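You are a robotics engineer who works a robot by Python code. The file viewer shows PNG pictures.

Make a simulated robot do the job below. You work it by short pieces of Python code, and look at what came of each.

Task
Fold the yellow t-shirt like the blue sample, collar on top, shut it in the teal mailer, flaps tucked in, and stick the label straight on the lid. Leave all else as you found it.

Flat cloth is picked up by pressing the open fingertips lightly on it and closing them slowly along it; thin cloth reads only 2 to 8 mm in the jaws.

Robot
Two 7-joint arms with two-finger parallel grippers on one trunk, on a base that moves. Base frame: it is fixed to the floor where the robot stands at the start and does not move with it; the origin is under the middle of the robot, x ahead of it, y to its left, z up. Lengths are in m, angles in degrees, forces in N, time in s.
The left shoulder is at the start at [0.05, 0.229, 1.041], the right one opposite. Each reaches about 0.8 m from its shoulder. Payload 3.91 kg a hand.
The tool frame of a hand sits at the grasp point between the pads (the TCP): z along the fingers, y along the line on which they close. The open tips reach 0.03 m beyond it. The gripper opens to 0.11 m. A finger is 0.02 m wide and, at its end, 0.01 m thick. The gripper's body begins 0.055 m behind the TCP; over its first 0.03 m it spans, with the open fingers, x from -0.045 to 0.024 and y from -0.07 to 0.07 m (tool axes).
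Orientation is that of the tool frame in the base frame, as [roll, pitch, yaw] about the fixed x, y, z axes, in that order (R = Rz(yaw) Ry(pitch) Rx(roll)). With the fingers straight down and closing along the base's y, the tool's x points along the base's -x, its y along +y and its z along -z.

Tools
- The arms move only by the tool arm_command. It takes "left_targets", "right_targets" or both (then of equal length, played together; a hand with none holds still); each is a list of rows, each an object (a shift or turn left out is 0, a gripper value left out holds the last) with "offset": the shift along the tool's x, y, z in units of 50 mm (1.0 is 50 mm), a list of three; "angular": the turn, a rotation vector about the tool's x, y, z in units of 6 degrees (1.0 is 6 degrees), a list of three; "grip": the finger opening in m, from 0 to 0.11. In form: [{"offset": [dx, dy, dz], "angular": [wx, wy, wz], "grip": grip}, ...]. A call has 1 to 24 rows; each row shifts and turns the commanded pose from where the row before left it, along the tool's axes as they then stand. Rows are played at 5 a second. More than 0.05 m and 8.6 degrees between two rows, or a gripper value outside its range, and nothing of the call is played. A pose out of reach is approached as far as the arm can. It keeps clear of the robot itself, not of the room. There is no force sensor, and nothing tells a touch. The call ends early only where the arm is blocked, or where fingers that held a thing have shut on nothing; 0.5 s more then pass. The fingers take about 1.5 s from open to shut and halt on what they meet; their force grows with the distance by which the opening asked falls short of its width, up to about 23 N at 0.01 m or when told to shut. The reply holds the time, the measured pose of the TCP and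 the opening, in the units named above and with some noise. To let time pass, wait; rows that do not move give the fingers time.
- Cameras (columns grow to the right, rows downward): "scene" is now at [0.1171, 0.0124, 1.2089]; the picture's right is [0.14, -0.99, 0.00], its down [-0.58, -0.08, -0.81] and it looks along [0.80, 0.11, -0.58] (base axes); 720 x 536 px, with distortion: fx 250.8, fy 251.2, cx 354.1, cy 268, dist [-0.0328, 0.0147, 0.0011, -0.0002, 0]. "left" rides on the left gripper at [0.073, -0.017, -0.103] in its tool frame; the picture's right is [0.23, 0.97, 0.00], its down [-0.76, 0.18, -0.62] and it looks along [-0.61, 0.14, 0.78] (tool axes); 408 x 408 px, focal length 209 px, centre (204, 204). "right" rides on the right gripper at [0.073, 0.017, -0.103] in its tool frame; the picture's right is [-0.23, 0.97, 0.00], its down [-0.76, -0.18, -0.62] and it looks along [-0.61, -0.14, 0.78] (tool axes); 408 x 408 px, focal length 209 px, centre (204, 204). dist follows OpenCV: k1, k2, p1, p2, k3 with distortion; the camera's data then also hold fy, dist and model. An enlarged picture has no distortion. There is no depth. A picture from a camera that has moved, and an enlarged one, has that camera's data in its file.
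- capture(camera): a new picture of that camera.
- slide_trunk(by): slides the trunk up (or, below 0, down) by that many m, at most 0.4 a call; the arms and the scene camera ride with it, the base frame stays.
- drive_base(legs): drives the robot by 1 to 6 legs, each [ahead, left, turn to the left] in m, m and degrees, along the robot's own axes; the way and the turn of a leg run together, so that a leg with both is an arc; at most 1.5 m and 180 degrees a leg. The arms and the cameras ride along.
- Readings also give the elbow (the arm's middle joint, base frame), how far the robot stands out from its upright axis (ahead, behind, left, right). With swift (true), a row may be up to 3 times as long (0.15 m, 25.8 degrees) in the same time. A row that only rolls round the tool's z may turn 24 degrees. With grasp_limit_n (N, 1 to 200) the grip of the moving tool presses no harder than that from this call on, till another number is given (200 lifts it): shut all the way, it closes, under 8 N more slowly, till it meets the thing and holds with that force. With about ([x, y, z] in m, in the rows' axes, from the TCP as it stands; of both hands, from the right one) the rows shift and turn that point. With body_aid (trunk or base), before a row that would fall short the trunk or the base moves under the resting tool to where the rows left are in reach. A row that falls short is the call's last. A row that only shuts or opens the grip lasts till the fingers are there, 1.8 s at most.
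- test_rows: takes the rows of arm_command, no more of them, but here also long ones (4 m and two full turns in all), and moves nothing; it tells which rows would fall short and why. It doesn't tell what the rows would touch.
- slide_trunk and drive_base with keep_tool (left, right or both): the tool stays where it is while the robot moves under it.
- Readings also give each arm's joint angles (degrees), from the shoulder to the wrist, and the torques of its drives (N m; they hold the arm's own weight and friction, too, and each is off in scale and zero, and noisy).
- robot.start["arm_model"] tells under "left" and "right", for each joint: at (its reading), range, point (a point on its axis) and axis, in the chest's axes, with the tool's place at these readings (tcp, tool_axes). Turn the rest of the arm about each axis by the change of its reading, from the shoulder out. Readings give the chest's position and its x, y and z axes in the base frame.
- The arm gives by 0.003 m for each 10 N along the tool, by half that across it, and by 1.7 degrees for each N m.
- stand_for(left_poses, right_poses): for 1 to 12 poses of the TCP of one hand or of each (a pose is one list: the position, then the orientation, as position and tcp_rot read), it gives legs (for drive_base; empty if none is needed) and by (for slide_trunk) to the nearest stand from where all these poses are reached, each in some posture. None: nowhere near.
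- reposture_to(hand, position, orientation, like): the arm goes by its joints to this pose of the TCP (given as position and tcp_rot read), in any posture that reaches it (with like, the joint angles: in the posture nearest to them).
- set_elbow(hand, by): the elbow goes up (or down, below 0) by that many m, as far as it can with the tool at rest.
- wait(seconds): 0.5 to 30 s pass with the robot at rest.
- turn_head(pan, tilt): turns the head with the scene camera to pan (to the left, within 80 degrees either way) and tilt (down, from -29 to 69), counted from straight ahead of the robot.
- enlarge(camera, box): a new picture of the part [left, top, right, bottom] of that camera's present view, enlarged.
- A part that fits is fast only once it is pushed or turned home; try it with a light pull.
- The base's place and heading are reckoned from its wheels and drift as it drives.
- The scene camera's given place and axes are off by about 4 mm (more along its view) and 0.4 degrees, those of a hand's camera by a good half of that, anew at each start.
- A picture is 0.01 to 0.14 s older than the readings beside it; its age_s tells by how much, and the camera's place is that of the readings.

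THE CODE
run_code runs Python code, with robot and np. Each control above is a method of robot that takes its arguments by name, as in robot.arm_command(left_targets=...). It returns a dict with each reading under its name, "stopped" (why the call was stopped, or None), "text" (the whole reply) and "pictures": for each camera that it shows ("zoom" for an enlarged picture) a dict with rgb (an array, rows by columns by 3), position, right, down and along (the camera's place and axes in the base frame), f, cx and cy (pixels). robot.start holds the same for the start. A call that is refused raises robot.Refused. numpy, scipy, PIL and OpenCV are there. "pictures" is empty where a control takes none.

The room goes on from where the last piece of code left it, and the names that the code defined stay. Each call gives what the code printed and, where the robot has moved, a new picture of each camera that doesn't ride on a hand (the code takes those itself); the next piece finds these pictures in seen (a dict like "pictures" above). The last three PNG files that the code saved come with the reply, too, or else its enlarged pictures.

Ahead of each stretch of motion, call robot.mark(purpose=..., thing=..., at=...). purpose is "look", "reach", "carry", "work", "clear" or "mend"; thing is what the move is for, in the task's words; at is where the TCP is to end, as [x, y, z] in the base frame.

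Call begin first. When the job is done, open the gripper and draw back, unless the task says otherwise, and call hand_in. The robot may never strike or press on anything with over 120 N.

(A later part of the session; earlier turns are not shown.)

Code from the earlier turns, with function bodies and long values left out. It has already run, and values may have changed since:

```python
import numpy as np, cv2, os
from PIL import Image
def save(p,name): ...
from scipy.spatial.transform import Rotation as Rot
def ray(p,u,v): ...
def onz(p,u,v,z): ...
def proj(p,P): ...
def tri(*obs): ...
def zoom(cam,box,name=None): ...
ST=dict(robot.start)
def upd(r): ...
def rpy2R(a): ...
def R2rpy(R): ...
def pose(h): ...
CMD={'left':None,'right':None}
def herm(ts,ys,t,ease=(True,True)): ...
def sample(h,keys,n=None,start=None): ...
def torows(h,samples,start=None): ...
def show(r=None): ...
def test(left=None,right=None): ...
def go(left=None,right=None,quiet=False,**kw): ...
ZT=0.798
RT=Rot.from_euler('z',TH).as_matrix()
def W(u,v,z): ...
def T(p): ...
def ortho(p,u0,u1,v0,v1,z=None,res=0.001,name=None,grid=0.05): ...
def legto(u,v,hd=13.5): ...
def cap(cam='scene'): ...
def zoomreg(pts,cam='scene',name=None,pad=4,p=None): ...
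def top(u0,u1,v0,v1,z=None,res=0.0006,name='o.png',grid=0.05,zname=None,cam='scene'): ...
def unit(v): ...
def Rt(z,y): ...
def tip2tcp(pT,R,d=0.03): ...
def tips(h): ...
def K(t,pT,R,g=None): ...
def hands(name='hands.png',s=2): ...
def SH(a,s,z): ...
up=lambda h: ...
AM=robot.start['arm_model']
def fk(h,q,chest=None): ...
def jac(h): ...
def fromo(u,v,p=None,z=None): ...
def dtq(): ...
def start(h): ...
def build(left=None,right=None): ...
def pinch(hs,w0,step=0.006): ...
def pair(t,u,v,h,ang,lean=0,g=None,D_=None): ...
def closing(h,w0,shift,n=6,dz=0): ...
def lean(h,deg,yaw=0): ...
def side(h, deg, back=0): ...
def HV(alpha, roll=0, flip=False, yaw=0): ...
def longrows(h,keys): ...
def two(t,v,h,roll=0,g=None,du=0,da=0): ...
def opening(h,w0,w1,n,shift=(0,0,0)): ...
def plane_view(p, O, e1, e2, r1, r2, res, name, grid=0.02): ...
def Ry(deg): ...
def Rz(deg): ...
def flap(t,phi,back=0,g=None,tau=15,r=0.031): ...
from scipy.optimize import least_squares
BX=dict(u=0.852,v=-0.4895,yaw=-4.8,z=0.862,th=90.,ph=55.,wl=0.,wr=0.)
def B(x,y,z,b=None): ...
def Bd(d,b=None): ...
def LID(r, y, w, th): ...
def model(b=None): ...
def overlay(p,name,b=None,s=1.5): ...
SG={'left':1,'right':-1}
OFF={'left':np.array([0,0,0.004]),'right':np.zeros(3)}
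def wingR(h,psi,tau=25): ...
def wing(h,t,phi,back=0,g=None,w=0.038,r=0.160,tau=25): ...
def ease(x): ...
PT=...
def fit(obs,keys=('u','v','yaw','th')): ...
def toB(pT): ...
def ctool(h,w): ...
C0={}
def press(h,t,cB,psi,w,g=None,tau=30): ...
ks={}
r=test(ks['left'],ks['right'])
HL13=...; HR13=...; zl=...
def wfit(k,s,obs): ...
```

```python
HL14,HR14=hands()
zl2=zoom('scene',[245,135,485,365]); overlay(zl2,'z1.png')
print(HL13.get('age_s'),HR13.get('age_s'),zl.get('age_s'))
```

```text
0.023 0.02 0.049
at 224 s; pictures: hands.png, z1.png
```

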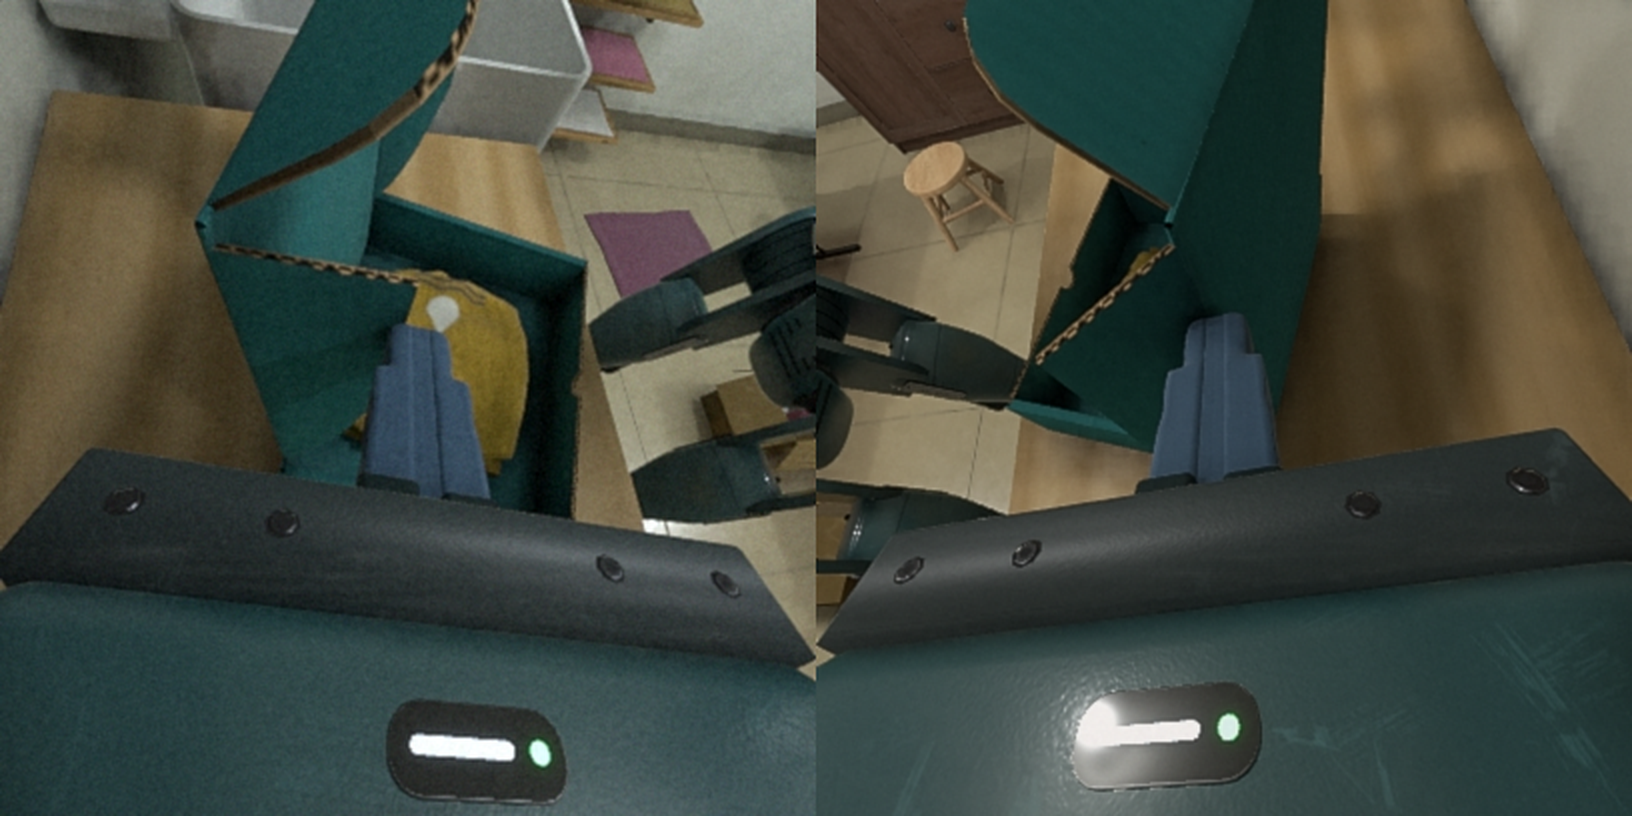

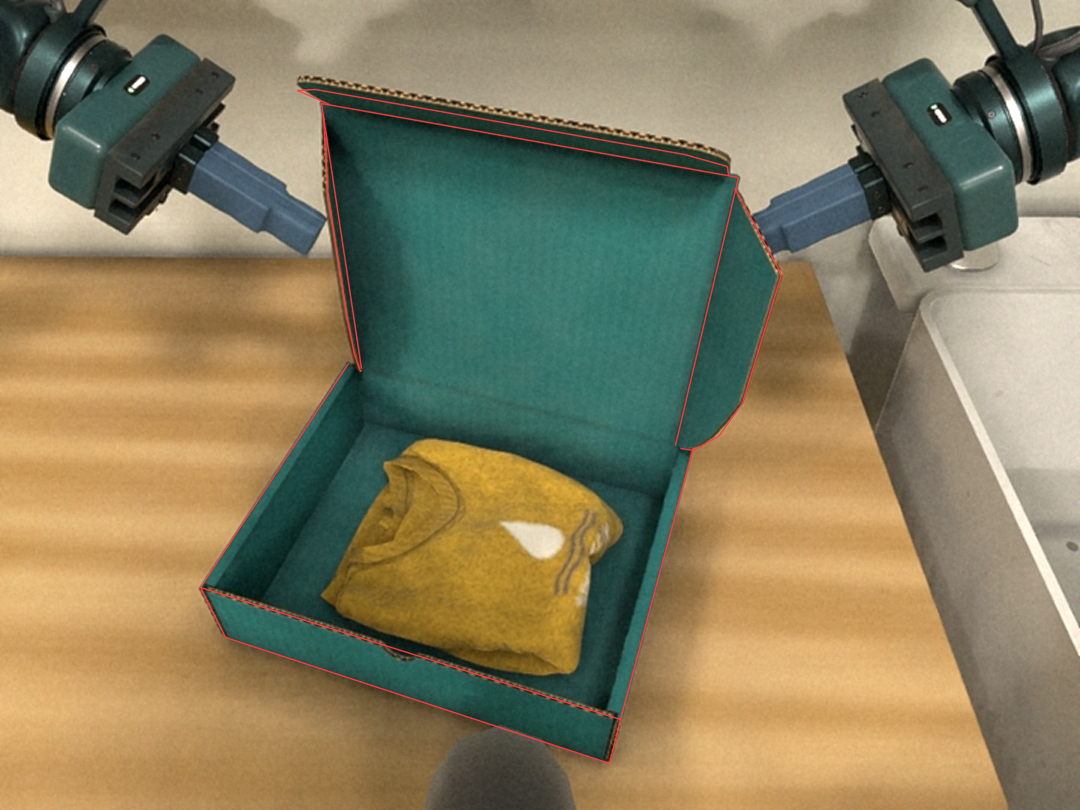

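```python
robot.mark(purpose='mend',thing='side flaps of the teal mailer',at=list(RT@B(-0.055,0.2,0.18)))
kl=[(7,CMD['left'][0]+RT@Bd([-0.004,0.075,0.005]),CMD['left'][1],None)]
kr=[(7,CMD['right'][0]+RT@Bd([0.004,-0.06,0.005]),CMD['right'][1],None)]
go(kl,kr,quiet=True)
upd(robot.drive_base(legs=[[-0.125,0.0,0.0]])); CMD['left']=CMD['right']=None; show()
print(T(list(ST['robot x, y, heading'][:2])+[0]),tips('left'),tips('right'))
zl=zoom('scene',[250,125,470,310]); overlay(zl,'z1.png')
```

```text
left err mm [-0.6 -0.1  0.3] deg 0.4 w 0.0
right err mm [ 0.3 -0.6  0.4] deg 0.3 w 0.0
t 227.6 stopped None
  left [ 0.7737 -0.0921  1.0463] [179.7, -59.8, -89.5] w 0.0 q [96.7, 31.9, -120.5, 43.2, -6.7, 88.9, -105.1] el [0.484, 0.0191, 1.2049]
  right [ 0.8143 -0.517   1.0424] [-179.8, -60.0, 106.4] w 0.0 q [83.7, 56.3, -88.8, 77.7, -32.7, 71.5, -84.6] el [0.6058, -0.8311, 1.1631]
  base [0.2631, -0.4261, 13.5] chest [0.2619, -0.4252, 1.1836] out [0.66, 0.3, 0.45, 0.53]
[ 0.1564 -0.4757  0.    ] [ 0.7248 -0.2954  1.0312] [ 0.6697 -0.6669  1.0274]
at 228 s; pictures: scene, z1.png
```

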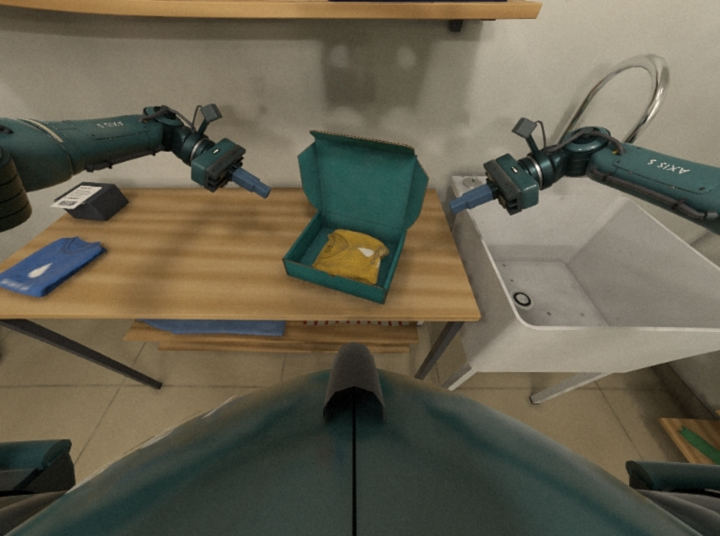

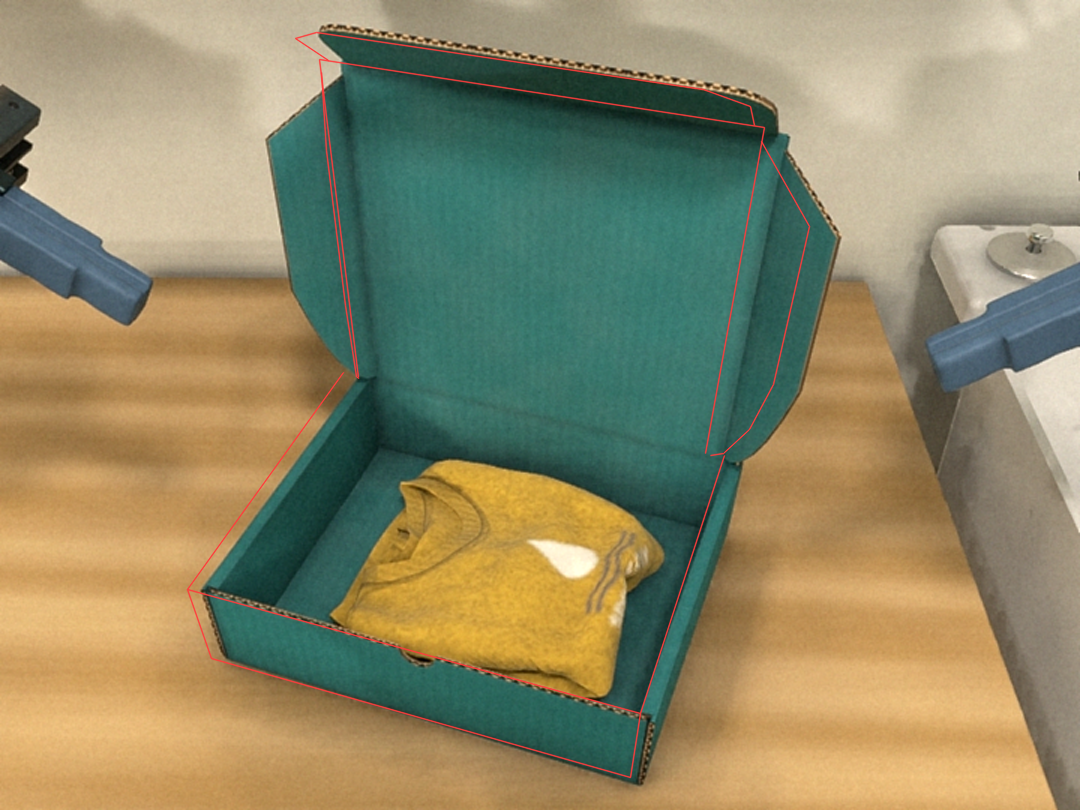

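```python
fit([(zl,n,(u/1.5,v/1.5)) for n,u,v in[('FLt',202,590),('FRt',656,717),('FLb',224,658),('FRb',642,785),('LR',790,135),('LL',341,65),('BRt',742,463),('BLt',360,378)]])
wfit('wl',1,[(zl,(267/1.5,138/1.5))]); wfit('wr',-1,[(zl,(839/1.5,235/1.5))])
def wingL(h,t,phi,th,tau,back=0,g=None,w=0.028,r=0.158,b=None,dy=0):
    # jaws on the wing, with the lid at th; tau is the finger's tilt against the wing's width direction
    z,y,e=wingR(h,phi,tau); p=np.array([0.001,SG[h]*0.1235+dy,r])+w*e-back*z
    Q=Ry(-(90-th))
    return K(t,B(*(Q@p),b)+OFF[h],Rt(Bd(Q@z,b),Bd(Q@y,b)),g)
kl=[K(8,[0.765,-0.285,1.05],wingL('left',0,35,BX['th'],38)[2],0.03),wingL('left',15,BX['wl'],BX['th'],45,0.05)]
kr=[K(8,[0.69,-0.665,1.05],wingL('right',0,15,BX['th'],38)[2],0.03),wingL('right',15,BX['wr'],BX['th'],45,0.05)]
print([T(k[1]+k[2][:,2]*0.03) for k in(kl[-1],kr[-1])])
test(kl,kr)
def bx(f,yaw1=-2.,u1=0.845,v1=-0.485):
    b=dict(BX); b.update(u=BX['u']+(u1-BX['u'])*f,v=BX['v']+(v1-BX['v'])*f,yaw=BX['yaw']+(yaw1-BX['yaw'])*f); return b
seq={h:[wingL(h,0,BX[k],BX['th'],45)]+[wingL(h,0,BX[k]+(100-BX[k])*f,BX['th'],45,b=bx(f)) for f in np.linspace(.125,1,8)]+[wingL(h,0,100,th,45 if th>40 else 45+(40-th),b=bx(1)) for th in np.linspace(85,33,9)] for h,k in(('left','wl'),('right','wr'))}
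pre={h:[(0,)+tuple(s[:2]) for s in sample(h,k,start=start(h))][2::3] for h,k in(('left',kl),('right',kr))}
print(robot.test_rows(left_targets=longrows('left',pre['left']+seq['left']),right_targets=longrows('right',pre['right']+seq['right']))['text'])
```

```text
{'u': 0.8391, 'v': -0.4912, 'yaw': -19.6177, 'z': 0.862, 'th': 90.2199, 'ph': 55.0, 'wl': 115.9968, 'wr': 50.2402} rms 1.36
wl [61.8121] [-1.6  2.5]
wr [45.2959] [0.4 1.4]
[array([ 0.8397, -0.3285,  1.0596]), array([ 0.7419, -0.635 ,  1.0555])]
every row is in reach
left hand would fall short: row 20, 21, 22, 23 (row 20: joint 3, 5 at its end (1 is at the shoulder); short by 0.011 m and 4.0 degrees; another posture of the arm reaches the last pose; with body_aid the robot looks for a place from which the rows are in reach)
right hand would fall short: row 20, 21, 22, 23 (row 20: joint 3, 5 at its end (1 is at the shoulder); short by 0.003 m and 1.0 degrees; another posture of the arm reaches the last pose; with body_aid the robot looks for a place from which the rows are in reach)
at 228 s; pictures: scene
```

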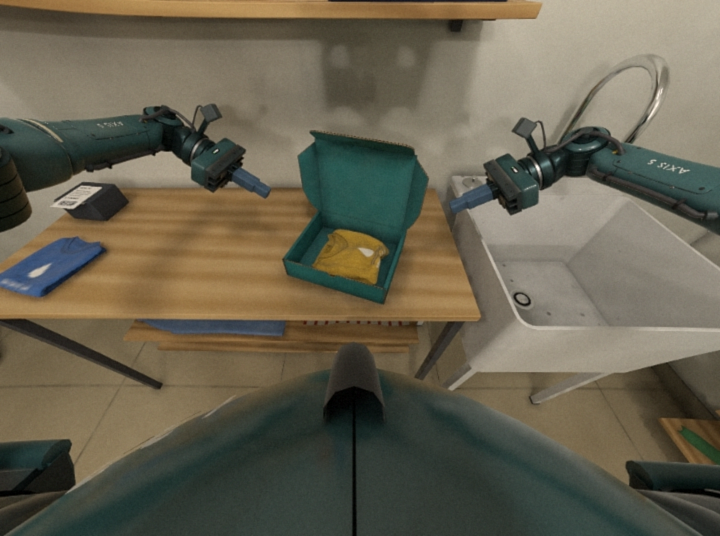

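```python
def ik(h,p,R,q0,chest=None,margin=6,reg=0.002):
    lo,hi=np.array(AM[h]['range']).T; q0=np.clip(q0,lo+margin+.01,hi-margin-.01)
    def res(q):
        pp,RR,_,_=fk(h,q,chest); return np.concatenate([(pp-p)*1000,np.degrees(Rot.from_matrix(R.T@RR).as_rotvec())*3,(q-q0)*reg*10])
    r=least_squares(res,q0,bounds=(lo+margin,hi-margin),max_nfev=60); return r.x,np.linalg.norm(r.fun[:3]),np.linalg.norm(r.fun[3:6])/3
def follow(h,keys,dz=0,du=0,q0=None):
    c=np.array(ST['chest position'])+up(dz)+RT@np.array([du,0,0]); C=np.array(ST['chest axes']).T; q=np.array(ST[h+'_joint angles'] if q0 is None else q0,float); out=[]
    for k in keys:
        q,ep,er=ik(h,k[1],k[2],q,(c,C)); out.append((q,ep,er,T(fk(h,q,(c,C))[2][3])))
    return out
for dz in(0,-0.1,-0.2):
    for h in SG:
        o=follow(h,pre[h]+seq[h],dz); print(dz,h,'max err',round(max(x[1] for x in o),1),round(max(x[2] for x in o),1),'q@fold',o[13][0].round(),'q@end',o[-1][0].round(),'elbow',o[-1][3].round(2))
```

```text
0 left max err 21.7 18.3 q@fold [ 121.    8. -141.   82. -102.   42.   92.] q@end [  95.    0. -141.  103. -158.  105.  155.] elbow [ 0.51 -0.25  1.2 ]
0 right max err 19.4 16.5 q@fold [  97.   25. -102.   85. -127.   71.   82.] q@end [  93.    1. -141.  103. -158.  108.  156.] elbow [ 0.52 -0.7   1.18]
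-0.1 left max err 14.8 11.1 q@fold [ 132.    7. -141.   79.  -83.   45.   76.] q@end [ 111.    4. -141.  116. -158.  103.  154.] elbow [ 0.5  -0.24  1.18]
-0.1 right max err 12.6 9.3 q@fold [ 113.   23. -108.   83. -111.   71.   77.] q@end [ 109.    5. -141.  117. -158.  107.  155.] elbow [ 0.5  -0.72  1.17]
-0.2 left max err 6.2 4.5 q@fold [ 140.    5. -141.   69.  -65.   51.   58.] q@end [ 128.    9. -141.  124. -158.   95.  152.] elbow [ 0.46 -0.21  1.16]
-0.2 right max err 3.9 2.7 q@fold [ 127.   19. -113.   73.  -95.   71.   67.] q@end [ 126.   10. -141.  126. -158.  100.  152.] elbow [ 0.46 -0.74  1.15]
at 228 s; pictures: none, as the robot has not moved
```

```python
show()
PRE={'left':kl[-1],'right':kr[-1]}; QF={}
for h in SG:
    q=np.array(ST[h+'_joint angles']); g=np.array([100,35,-105,80,100,-45,-130.])
    qq,ep,er=ik(h,PRE[h][1],PRE[h][2],g); QF[h]=qq; print(h,qq.round(),round(ep,1),round(er,1),T(fk(h,qq)[2][3]))
    o=follow(h,seq[h],q0=qq); print('  max err',round(max(x[1] for x in o),1),round(max(x[2] for x in o),1))
    for i in(0,4,8,12,17): print('  ',o[i][0].round(),o[i][3].round(2))
    for f in np.linspace(0,1,7):
        p,R,_,_=fk(h,q+(qq-q)*f); print('   path',round(f,2),T(p+R[:,2]*0.03).round(3),toB(T(p+R[:,2]*0.03)).round(3),T(R[:,2]).round(2))
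```

```text
t 227.6 stopped None
  left [ 0.7737 -0.0921  1.0463] [179.7, -59.8, -89.5] w 0.0 q [96.7, 31.9, -120.5, 43.2, -6.7, 88.9, -105.1] el [0.484, 0.0191, 1.2049]
  right [ 0.8143 -0.517   1.0424] [-179.8, -60.0, 106.4] w 0.0 q [83.7, 56.3, -88.8, 77.7, -32.7, 71.5, -84.6] el [0.6058, -0.8311, 1.1631]
  base [0.2631, -0.4261, 13.5] chest [0.2619, -0.4252, 1.1836] out [0.66, 0.3, 0.45, 0.53]
left [ 108.   37. -116.   83.   90.  -30. -166.] 16.4 14.7 [ 0.4515 -0.0719  1.2567]
  max err 16.6 14.5
   [ 104.   30. -118.   76.   90.  -25. -166.] [ 0.47 -0.1   1.24]
   [ 102.   30. -110.   80.   74.  -40. -138.] [ 0.48 -0.11  1.24]
   [ 104.   20. -112.   82.   60.  -62.  -98.] [ 0.49 -0.15  1.25]
   [  97.   27. -118.  108.   15.  -77.  -63.] [ 0.49 -0.12  1.21]
   [  79.   20. -132.  103.  -23. -101.  -42.] [ 0.49 -0.15  1.11]
   path 0.0 [ 0.725 -0.296  1.032] [-0.173  0.146  0.17 ] [-0.2  -0.84 -0.5 ]
   path 0.17 [ 0.784 -0.345  1.087] [-0.101  0.12   0.225] [ 0.1  -0.95 -0.29]
   path 0.33 [ 0.838 -0.361  1.139] [-0.044  0.122  0.277] [ 0.39 -0.92 -0.09]
   path 0.5 [ 0.881 -0.353  1.165] [-0.007  0.144  0.303] [ 0.63 -0.77 -0.02]
   path 0.67 [ 0.901 -0.337  1.153] [0.007 0.166 0.291] [ 0.8  -0.59 -0.12]
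   path 0.83 [ 0.888 -0.329  1.111] [-0.009  0.169  0.249] [ 0.82 -0.45 -0.36]
   path 1.0 [ 0.832 -0.333  1.058] [-0.059  0.146  0.196] [ 0.66 -0.38 -0.65]
right [ 109.   51. -109.  107.   72.  -45. -138.] 0.0 0.0 [ 0.4097 -0.9299  1.2458]
  max err 0.0 0.0
   [ 104.   45. -110.   99.   69.  -41. -137.] [ 0.44 -0.91  1.23]
   [ 103.   36. -109.   96.   57.  -55. -111.] [ 0.46 -0.87  1.23]
   [ 101.   24. -108.   85.   56.  -68.  -95.] [ 0.49 -0.81  1.24]
   [  94.   28. -116.  110.   15.  -83.  -63.] [ 0.49 -0.83  1.2 ]
   [  77.   20. -131.  103.  -21. -106.  -42.] [ 0.49 -0.79  1.1 ]
   path 0.0 [ 0.67  -0.667  1.028] [-0.1   -0.222  0.166] [-0.05  0.86 -0.5 ]
   path 0.17 [ 0.714 -0.616  1.102] [-0.076 -0.159  0.24 ] [ 0.18  0.95 -0.24]
   path 0.33 [ 0.756 -0.596  1.159] [-0.043 -0.126  0.297] [ 0.41  0.91 -0.05]
   path 0.5 [ 0.791 -0.597  1.182] [-0.009 -0.116  0.32 ] [ 0.63  0.78 -0.  ]
   path 0.67 [ 0.809 -0.608  1.165] [ 0.011 -0.12   0.303] [ 0.78  0.62 -0.14]
   path 0.83 [ 0.796 -0.621  1.115] [ 0.003 -0.137  0.253] [ 0.79  0.46 -0.4 ]
   path 1.0 [ 0.742 -0.635  1.056] [-0.043 -0.168  0.194] [ 0.64  0.3  -0.71]
at 228 s; pictures: none, as the robot has not moved
```

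```python
def Rw(h,psi,tau):
    z,y,e=wingR(h,psi,tau); return Rt(z,y)
def shifted(k,dT): return (k[0],k[1]+RT@np.array(dT),k[2],k[3])
nL=Bd([np.cos(np.radians(85)),np.sin(np.radians(85)),0])
preL=shifted(wingL('left',21,85,BX['th'],45,0.05),0.014*nL); preR=wingL('right',21,BX['wr']+5,BX['th'],45,0.05)
kl=[K(8,[0.745,-0.303,1.04],Rw('left',36,20),0.04),K(14,[0.775,-0.32,1.045],Rw('left',68,20)),preL]
kr=[K(8,[0.69,-0.657,1.04],Rw('right',38,14),0.035),K(14,[0.712,-0.645,1.045],Rw('right',70,15)),preR]
print([T(k[1]+k[2][:,2]*0.03) for k in(preL,preR)])
test(kl,kr)
P0={'left':85,'right':BX['wr']+5}
seq={h:[wingL(h,0,P0[h]+(100-P0[h])*f,BX['th'],45,b=bx(f)) for f in np.linspace(0,1,5)]+[wingL(h,0,100,th,45 if th>40 else 45+(40-th),b=bx(1)) for th in np.linspace(80,33,5)] for h in SG}
idx=[2,5,7,8,9,10,11,12,13,14,15,16,18,20]
pre={h:[(0,)+tuple(sample(h,k,start=start(h))[i][:2]) for i in idx] for h,k in(('left',kl),('right',kr))}
print(robot.test_rows(left_targets=longrows('left',pre['left']+seq['left']),right_targets=longrows('right',pre['right']+seq['right']))['text'])
```

```text
[array([ 0.8305, -0.3363,  1.0596]), array([ 0.7398, -0.6299,  1.0555])]
every row is in reach
every row is in reach
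at 228 s; pictures: scene
```

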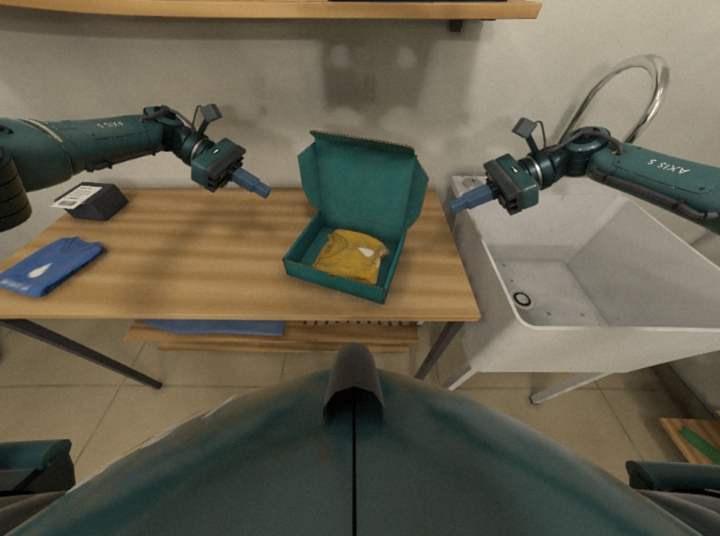

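```python
robot.mark(purpose='mend',thing='side flaps of the teal mailer',at=list(preL[1]))
go(kl,kr)
HL14=cap('left');HR14=cap('right')
BX['ph']=50
overlay(HL14,'z1.png',s=2.2); overlay(HR14,'z2.png',s=2.2)
```

```text
left err mm [ 0.3 -0.1  0.1] deg 0.2 w 0.04
right err mm [-0.9 -0.5 -0.3] deg 0.3 w 0.035
t 232.2 stopped None
  left [ 0.8656 -0.1292  1.081 ] [179.9, -45.0, -11.1] w 0.04 q [121.8, 26.4, -136.5, 81.9, 105.4, -24.3, -153.7] el [0.4681, -0.0099, 1.32]
  right [ 0.8479 -0.452   1.0765] [-179.9, -45.0, 33.7] w 0.035 q [121.2, 44.8, -124.5, 108.7, 69.2, -40.2, -122.9] el [0.6119, -0.788, 1.2929]
  base [0.2629, -0.4261, 13.5] chest [0.2617, -0.4248, 1.1823] out [0.7, 0.3, 0.43, 0.51]
at 232 s; pictures: scene, z1.png, z2.png
```

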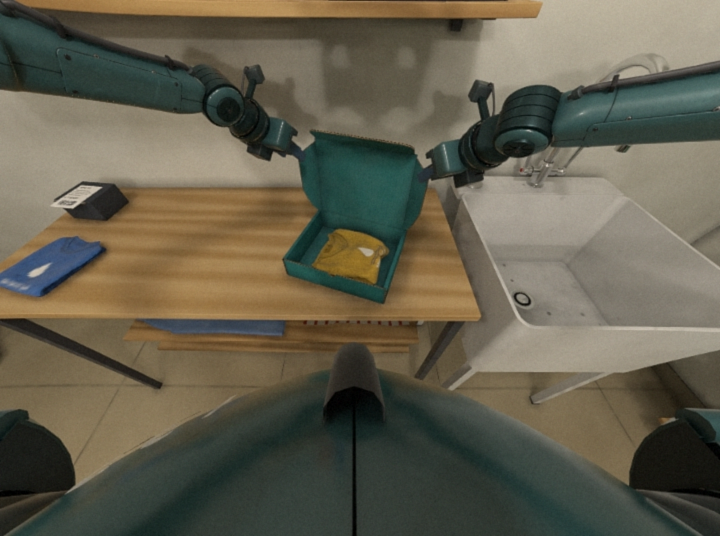

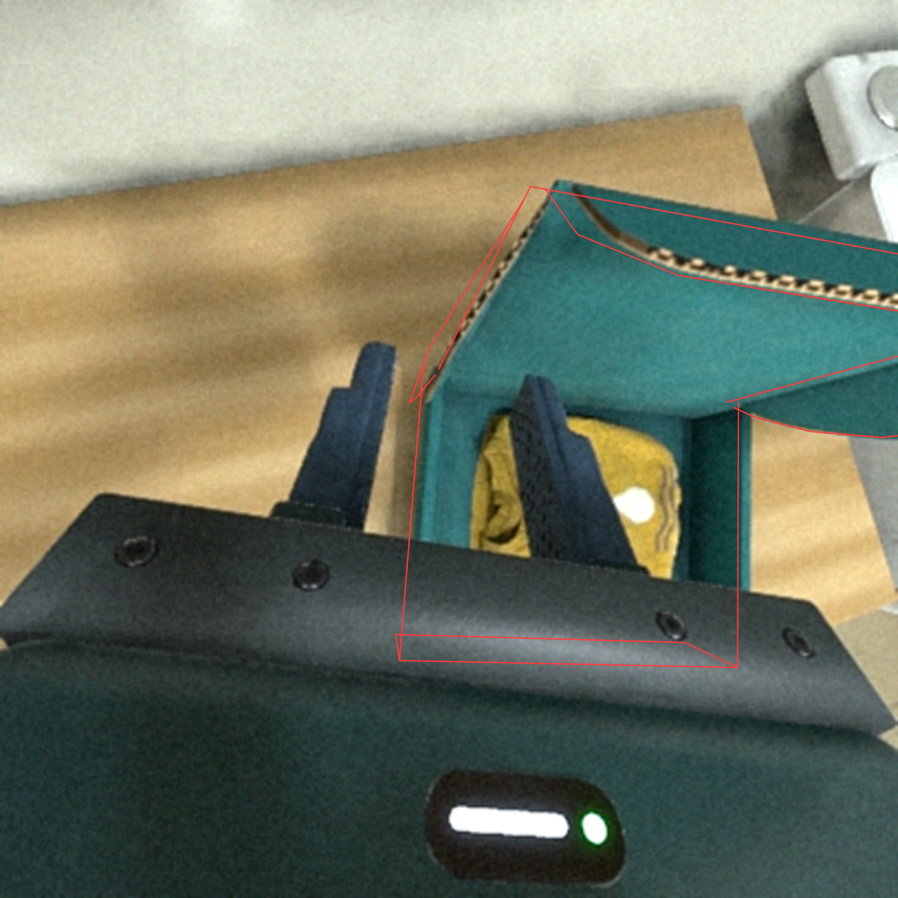

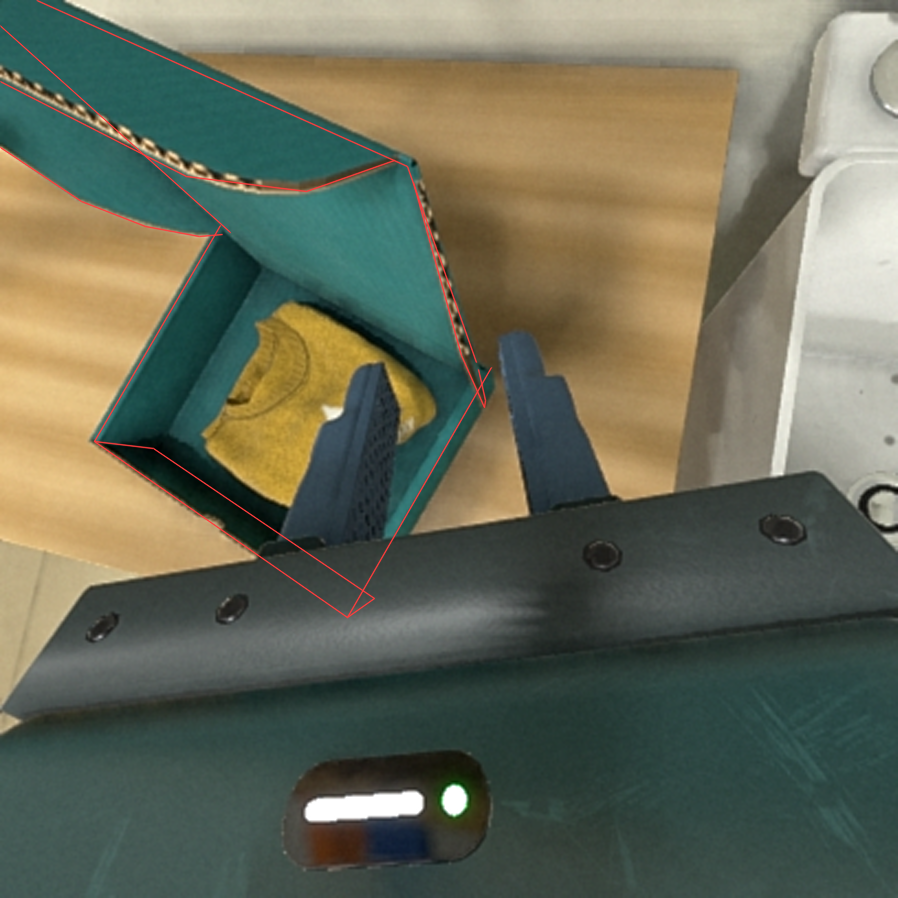

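```python
for h,im in(('left',HL14),('right',HR14)):
    p,R=pose(h); w=ST[h+'_width']; print(h,(proj(im,[p+R@np.array([0.008,s*(w/2+0.004),0.03]) for s in(-1,1)])*2.2).round())
OFF['left']=np.array([0,0,0.004])+Bd([0,-0.006,0]); OFF['right']=Bd([0,-0.001,0])
th0=BX['th']
kl=[shifted(wingL('left',5,85,th0,45,0),0.014*nL),shifted(wingL('left',7,85,th0,45,0),0.014*nL),shifted(wingL('left',9,85,th0,45,0,0.025),0.009*nL),shifted(wingL('left',11,85,th0,45,0,0.013),0.003*nL),wingL('left',14,85,th0,45,0,0.001)]
kr=[wingL('right',5,P0['right'],th0,45,0,0.025),wingL('right',8,P0['right']+3,th0,45,0,0.001),wingL('right',14,65,th0,45,0)]
robot.mark(purpose='reach',thing='side flaps of the teal mailer',at=list(kl[-1][1]))
go(kl,kr,quiet=True)
P1={'left':85,'right':65}
if min(ST['left_width'],ST['right_width'])>0.0015:
    ks={h:[wingL(h,i,P1[h]+(100-P1[h])*ease(i/12),th0,45,b=bx(ease(i/12))) for i in range(1,13)] for h in SG}
    robot.mark(purpose='work',thing='side flaps of the teal mailer',at=list(ks['left'][-1][1]))
    go(ks['left'],ks['right'])
    BX0=dict(BX); BX.update(bx(1)); BX.update(wl=100,wr=100)
HL14,HR14=hands()
zl=zoom('scene',[250,120,470,310]); overlay(zl,'z1.png')
```

```text
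left [[379. 338.]
 [528. 369.]]
right [[380. 370.]
 [512. 342.]]
left err mm [ 0.2  0.9 -0.3] deg 0.2 w 0.0024
right err mm [ 0.2 -1.3 -0.1] deg 0.2 w 0.0022
left err mm [ 0.5  1.7 -0.4] deg 0.3 w 0.0024
right err mm [ 0.4 -1.1 -0.2] deg 0.3 w 0.0022
t 238.2 stopped None
  left [ 0.866  -0.1753  1.045 ] [179.8, -45.0, 21.7] w 0.0024 q [110.5, 16.8, -122.0, 82.2, 65.5, -56.2, -93.1] el [0.5159, -0.0509, 1.2799]
  right [ 0.9122 -0.3984  1.0412] [-179.9, -44.6, 1.2] w 0.0022 q [109.2, 21.2, -119.7, 85.3, 62.6, -60.9, -90.6] el [0.6619, -0.6609, 1.2711]
  base [0.263, -0.4261, 13.5] chest [0.2618, -0.4251, 1.1839] out [0.68, 0.3, 0.38, 0.39]
at 238 s; pictures: scene, hands.png, z1.png
```

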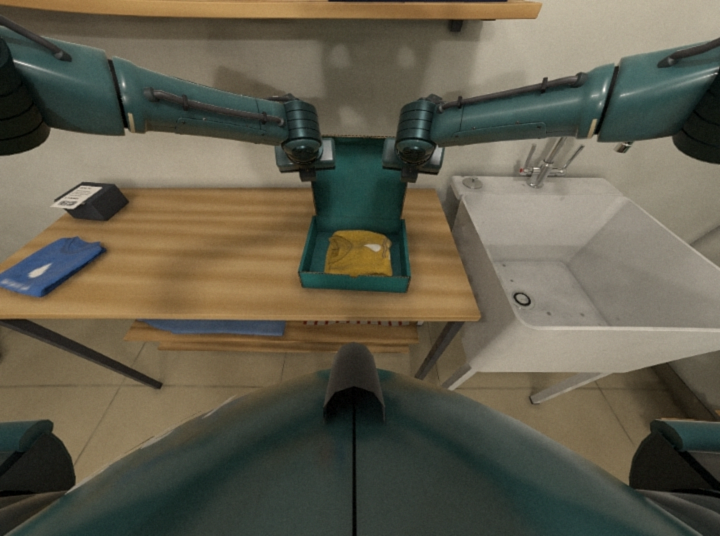

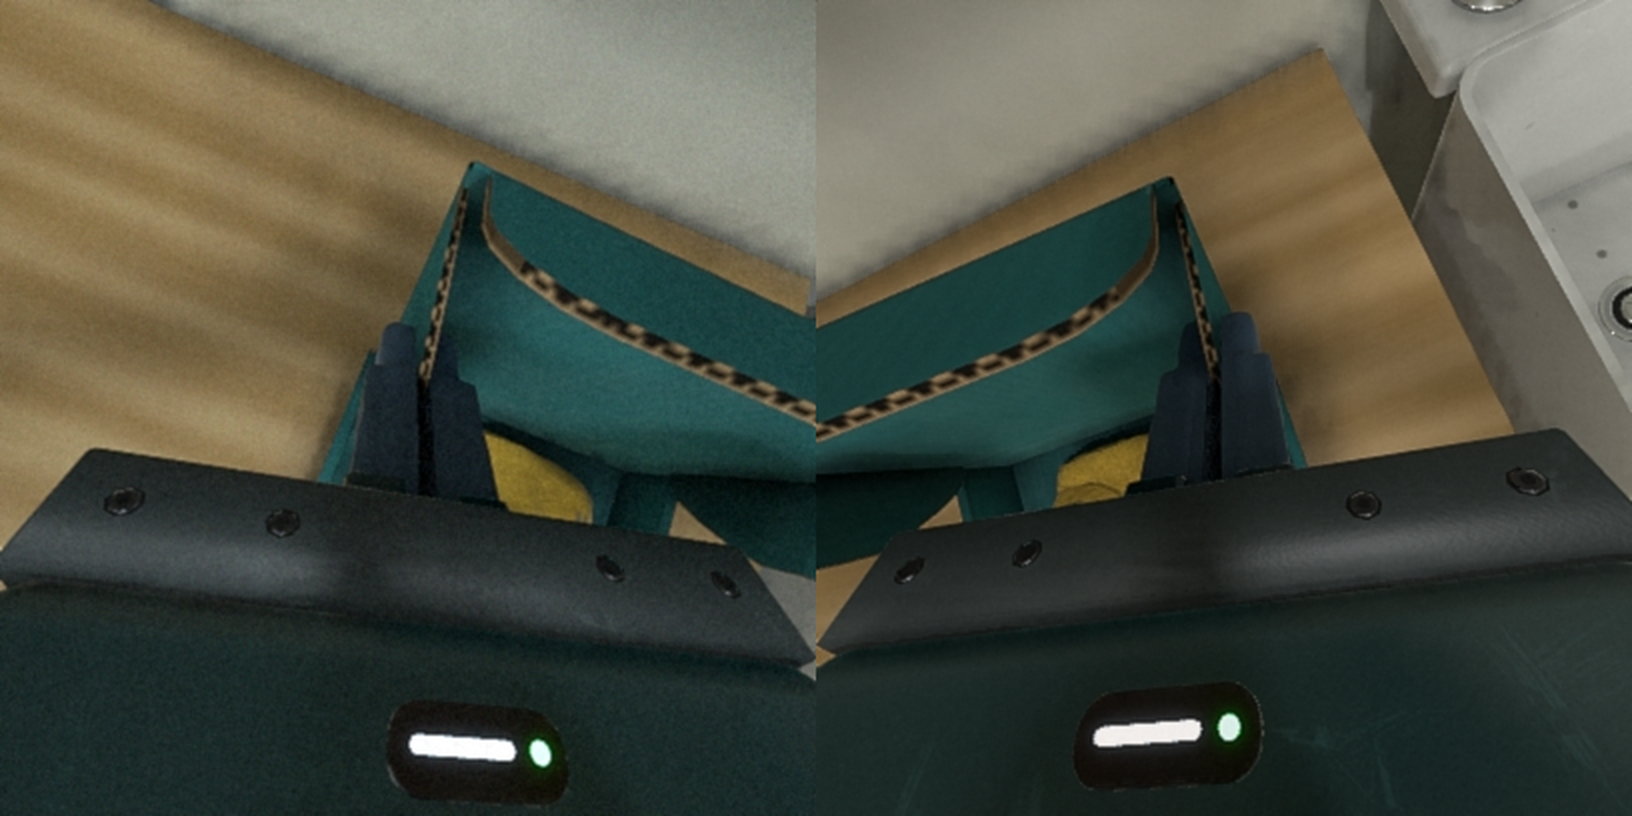

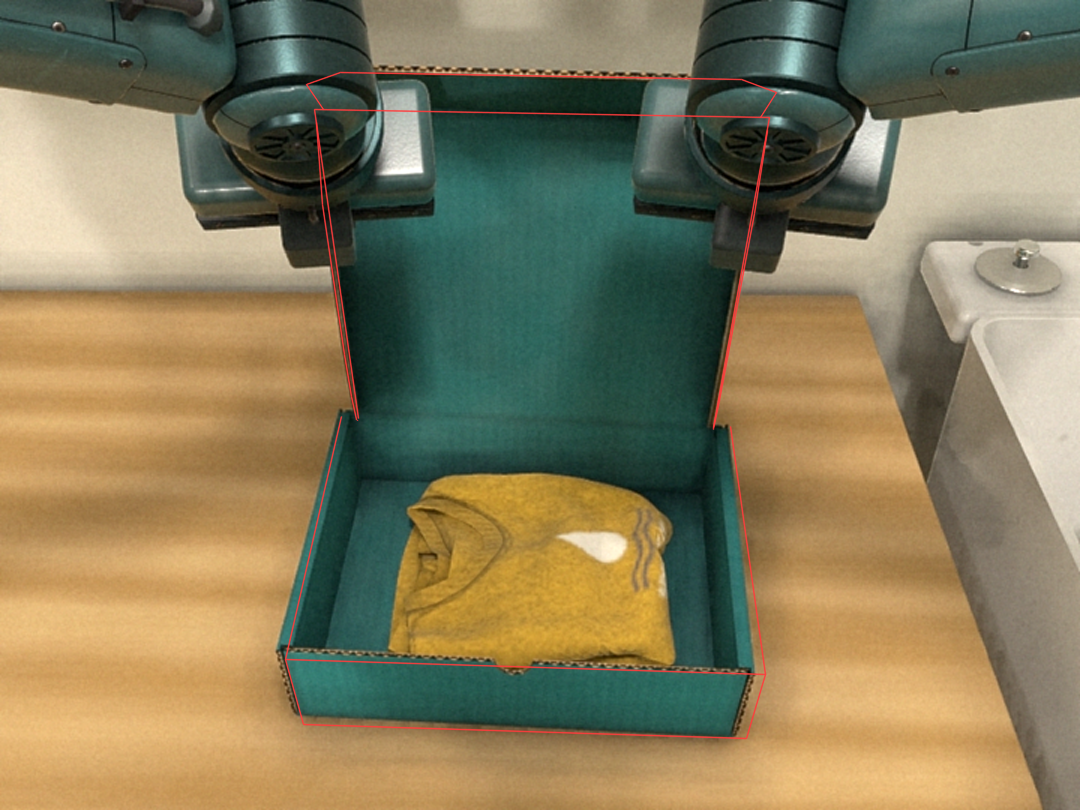

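```python
def low(h,t,th,back=0,g=None,phi=100): return wingL(h,t,phi,th,45 if th>41 else 45+(41-th),back,g)
ks={h:[low(h,i,th0+(33-th0)*ease(i/20)) for i in range(1,21)] for h in SG}
r=test(ks['left'],ks['right'])
if 'every row' in r['text']:
    robot.mark(purpose='work',thing='lid of the teal mailer',at=list(ks['left'][-1][1]))
    go(ks['left'],ks['right'])
    BX['th']=33
    HL14,HR14=hands()
    zl=zoom('scene',[260,160,460,320]); overlay(zl,'z1.png')
```

```text
every row is in reach
left err mm [-0.3  2.2  0.3] deg 1.1 w 0.0024
right err mm [ 0.9 -0.3  4. ] deg 1.3 w 0.0024
t 242.7 stopped None
  left [ 0.7377 -0.2002  0.9282] [63.3, -80.5, 134.7] w 0.0024 q [72.5, 23.4, -123.3, 103.1, -28.4, -99.0, -48.8] el [0.4969, -0.0211, 1.0862]
  right [ 0.7855 -0.4241  0.9279] [-60.7, -80.1, -113.8] w 0.0024 q [72.0, 24.4, -123.5, 104.0, -27.7, -103.1, -48.6] el [0.655, -0.6812, 1.0839]
  base [0.2629, -0.4261, 13.5] chest [0.2612, -0.4249, 1.1833] out [0.55, 0.3, 0.4, 0.41]
at 243 s; pictures: scene, hands.png, z1.png
```

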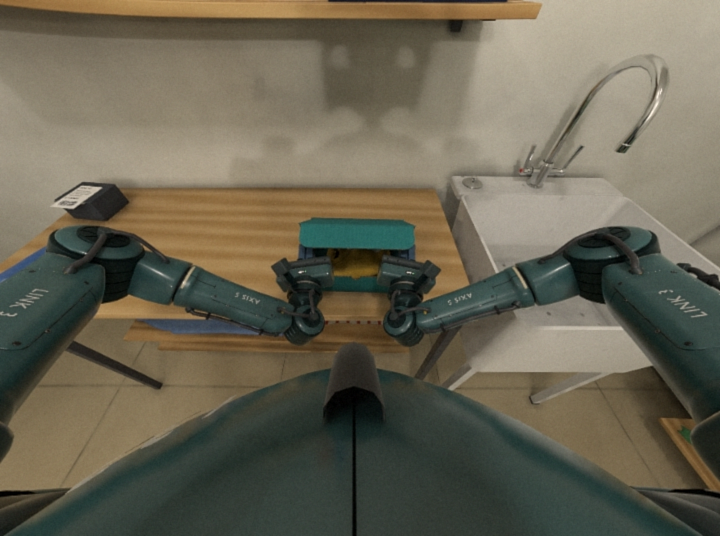

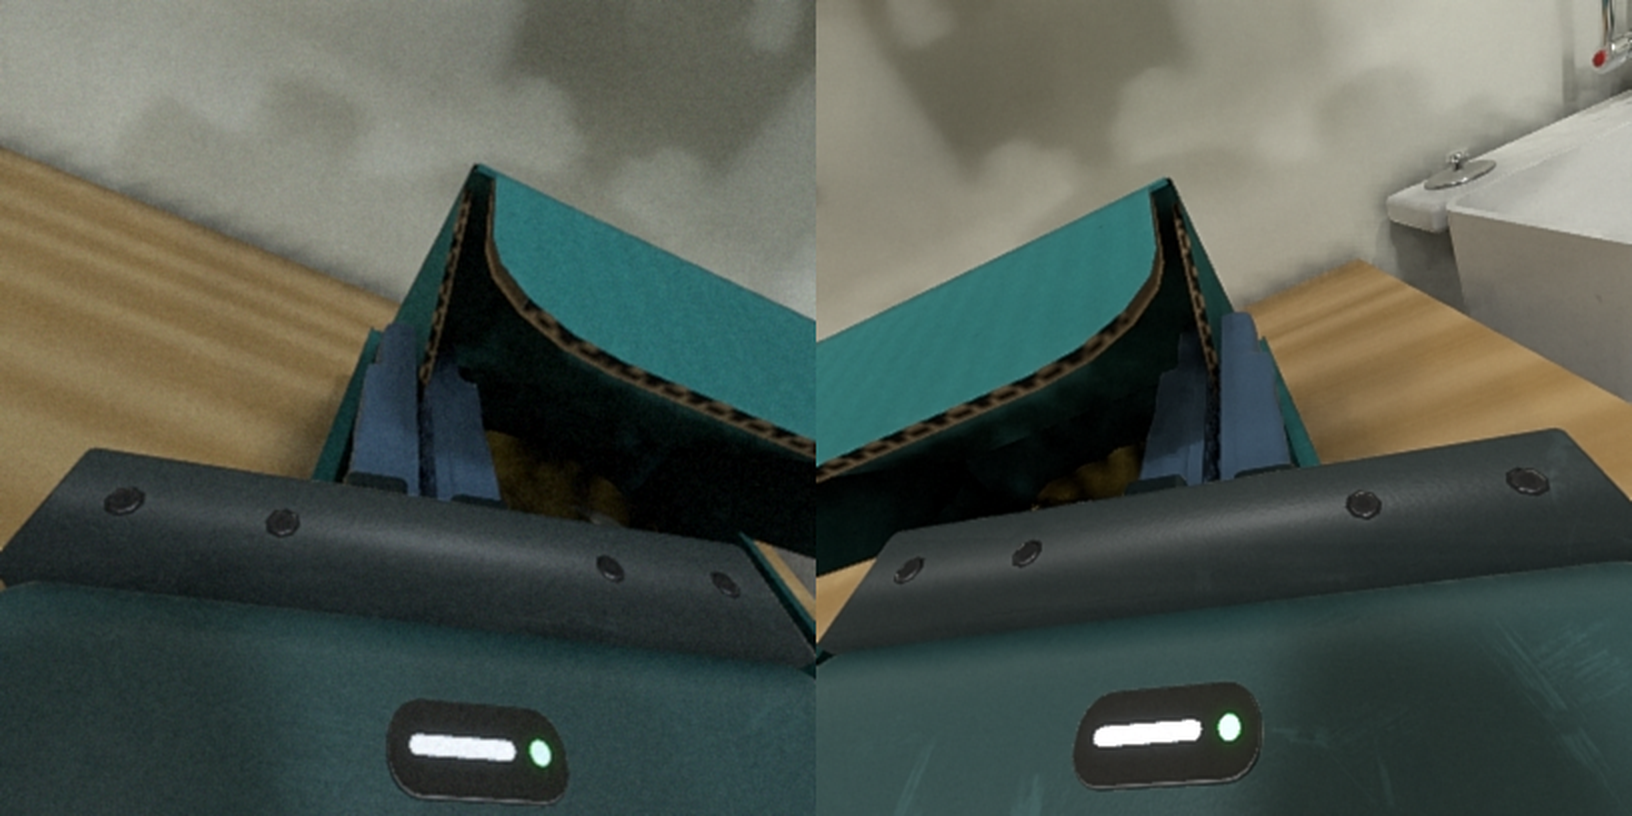

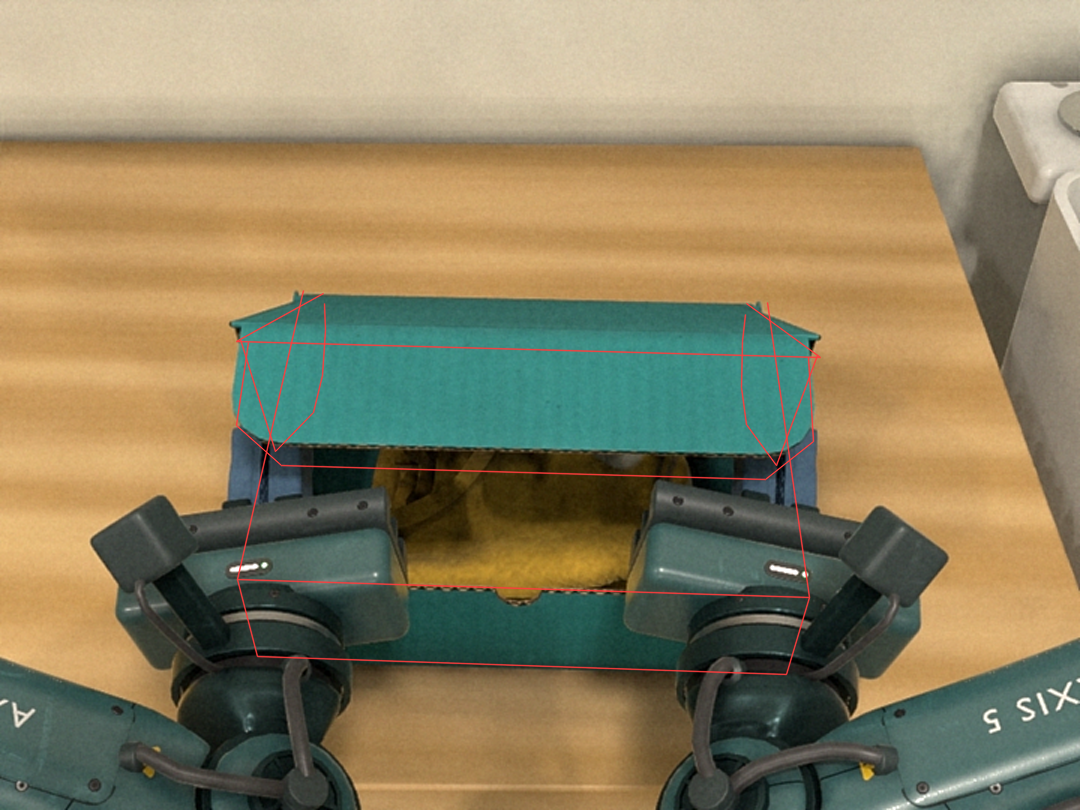

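```python
def bz(cam,box,gain=3.0):
    p=zoom(cam,box); return np.clip(255*(p['rgb']/255.)**0.55,0,255).astype(np.uint8)
a=bz('left',[330,230,408,340]); b=bz('right',[0,230,78,340]); c=bz('left',[140,140,240,250]); d=bz('right',[170,140,270,250])
Image.fromarray(np.vstack([np.hstack([a,b]),np.hstack([c,d])])).resize((1224,1224),Image.LANCZOS).save('z1.png')
print(ST['left_joint torques'],ST['right_joint torques'])
for h in SG: print(h,toB(tips(h)),T(pose(h)[1][:,2]))
PT['NT']=lambda b:(-0.215,0,-0.006)
fit([(zl,n,(u/1.5,v/1.5)) for n,u,v in[('LR',821,337),('LL',229,325),('BRt',763,304),('BLt',295,293),('NT',519,603)]])
```

```text
[7.2, -3.99, 6.29, 3.18, -1.6, 0.83, 0.27] [7.87, -1.64, 3.28, 2.95, 0.2, 1.14, -0.02]
left [-0.1487  0.1155  0.0684] [0.9937 0.0837 0.0742]
right [-0.1465 -0.1203  0.0684] [ 0.9859 -0.145   0.0841]
{'u': 0.8413, 'v': -0.4819, 'yaw': -1.4584, 'z': 0.862, 'th': 35.7597, 'ph': 50, 'wl': 100, 'wr': 100} rms 0.7
at 243 s; pictures: z1.png
```

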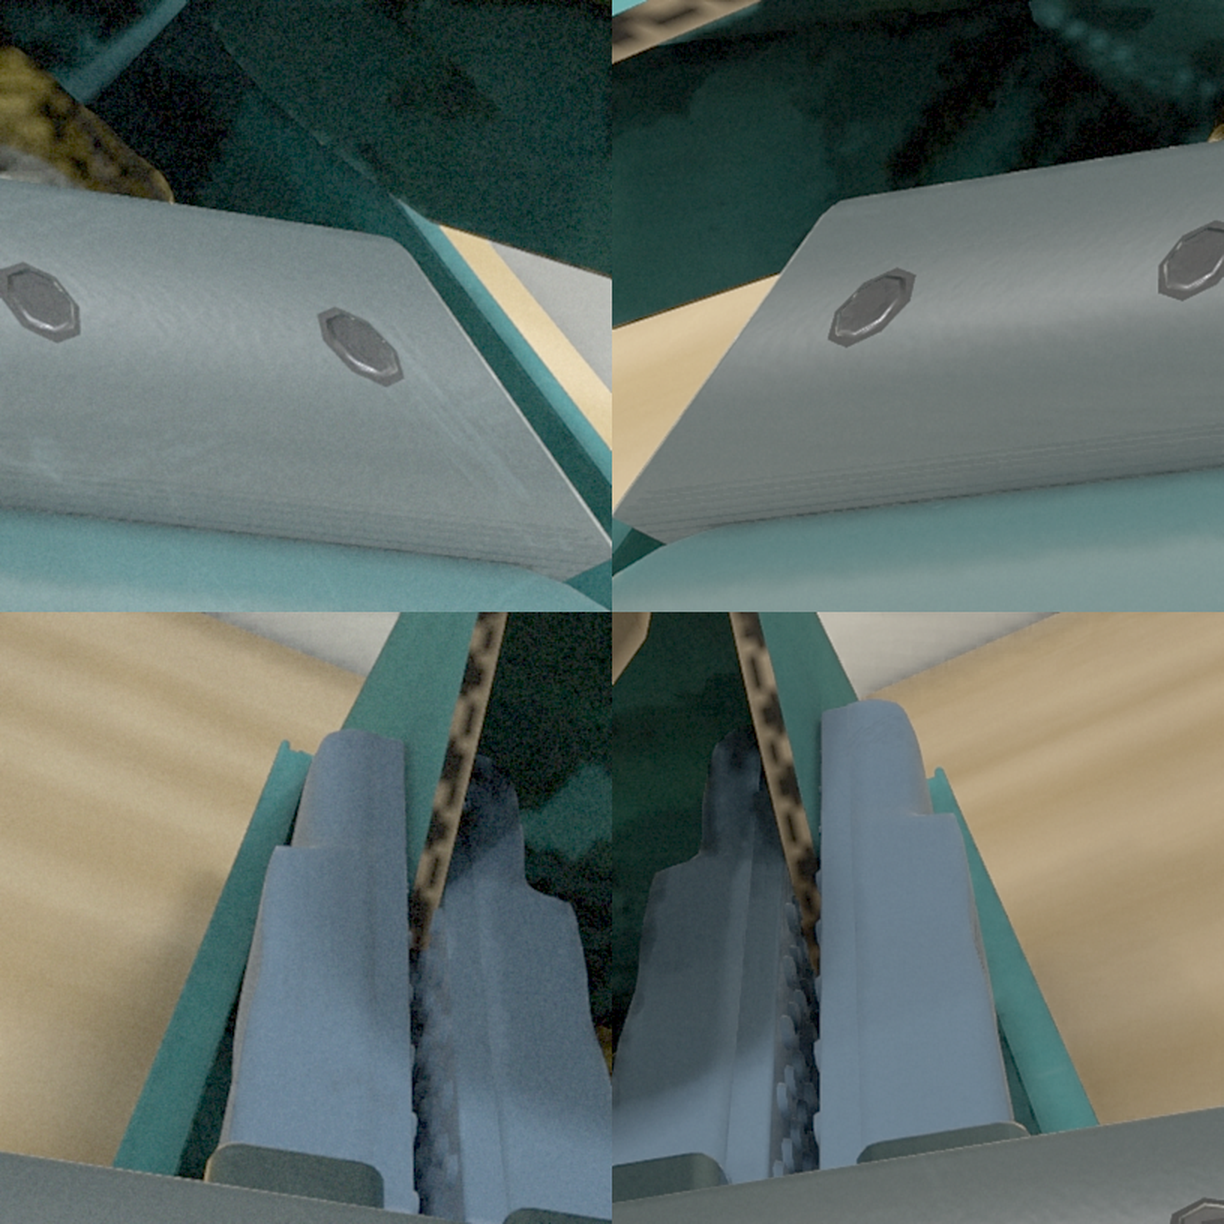

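```python
GAM=60; WV=0.033; YV=-0.04
def RV(gam=GAM):
    g=np.radians(gam); return Rt(Bd([np.cos(g),0,-np.sin(g)]),Bd([-np.sin(g),0,-np.cos(g)]))
def P1f(th,ph,a=0.026,y=None):
    f=np.radians(ph); return np.array(LID(0.211+a*np.cos(f)+0.0015*np.sin(f),YV if y is None else y,a*np.sin(f)-0.0015*np.cos(f),th))
def vb(t,pB,g=None,w=WV,gam=GAM,upper=False):
    R=RV(gam); return (t,RT@B(*pB)-R@np.array([0,(-1 if upper else 1)*w/2,0.03]),R,g)
p,R=CMD['right']; 
def Rz_(R,deg): return R@Rot.from_euler('z',deg,degrees=True).as_matrix()
k1=(2,p+up(0.004),R,0.016)
k2=K(6,B(-0.192,-0.122,0.070),Rw('right',96,3))
k3=K(11,B(-0.245,-0.122,0.085),Rz_(Rw('right',92,22),15),WV)
k4=K(17,B(-0.238,-0.09,0.145),Rz_(Rw('right',90,45),52))
k5=vb(24,P1f(35.8,50)+np.array([0,0,0.022]))
kr=[k1,k2,k3,k4,k5]
print(T(k5[2][:,0]),P1f(35.8,50))
r=test(None,kr)
o=follow('right',[(0,)+tuple(s[:2]) for s in sample('right',kr,start=start('right'))][1::3]+[k5]); 
for x in o: print(x[0].round(),round(x[1],1),x[3].round(2))
```

```text
[-0.0255 -0.9997  0.    ] [-0.1967 -0.04    0.1185]
every row is in reach
[  72.   25. -123.  105.  -27. -102.  -49.] 0.0 [ 0.48 -0.82  1.09]
[  74.   27. -125.  114.  -24. -105.  -56.] 0.0 [ 0.48 -0.83  1.09]
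[  75.   30. -124.  125.  -19. -107.  -57.] 0.0 [ 0.47 -0.84  1.1 ]
[  76.   36. -116.  136.   -7. -102.  -54.] 0.0 [ 0.46 -0.87  1.11]
[  77.   37.  -99.  138.   16. -102.  -47.] 0.7 [ 0.46 -0.87  1.12]
[  77.   35.  -82.  134.   37. -101.  -38.] 0.0 [ 0.47 -0.86  1.13]
[  75.   28.  -75.  123.   44. -104.  -25.] 0.0 [ 0.48 -0.83  1.11]
[  74.   22.  -69.  111.   48. -104.  -17.] 0.0 [ 0.49 -0.8   1.11]
[  73.   21.  -68.  108.   49. -104.  -15.] 0.0 [ 0.49 -0.79  1.11]
at 243 s; pictures: scene
```

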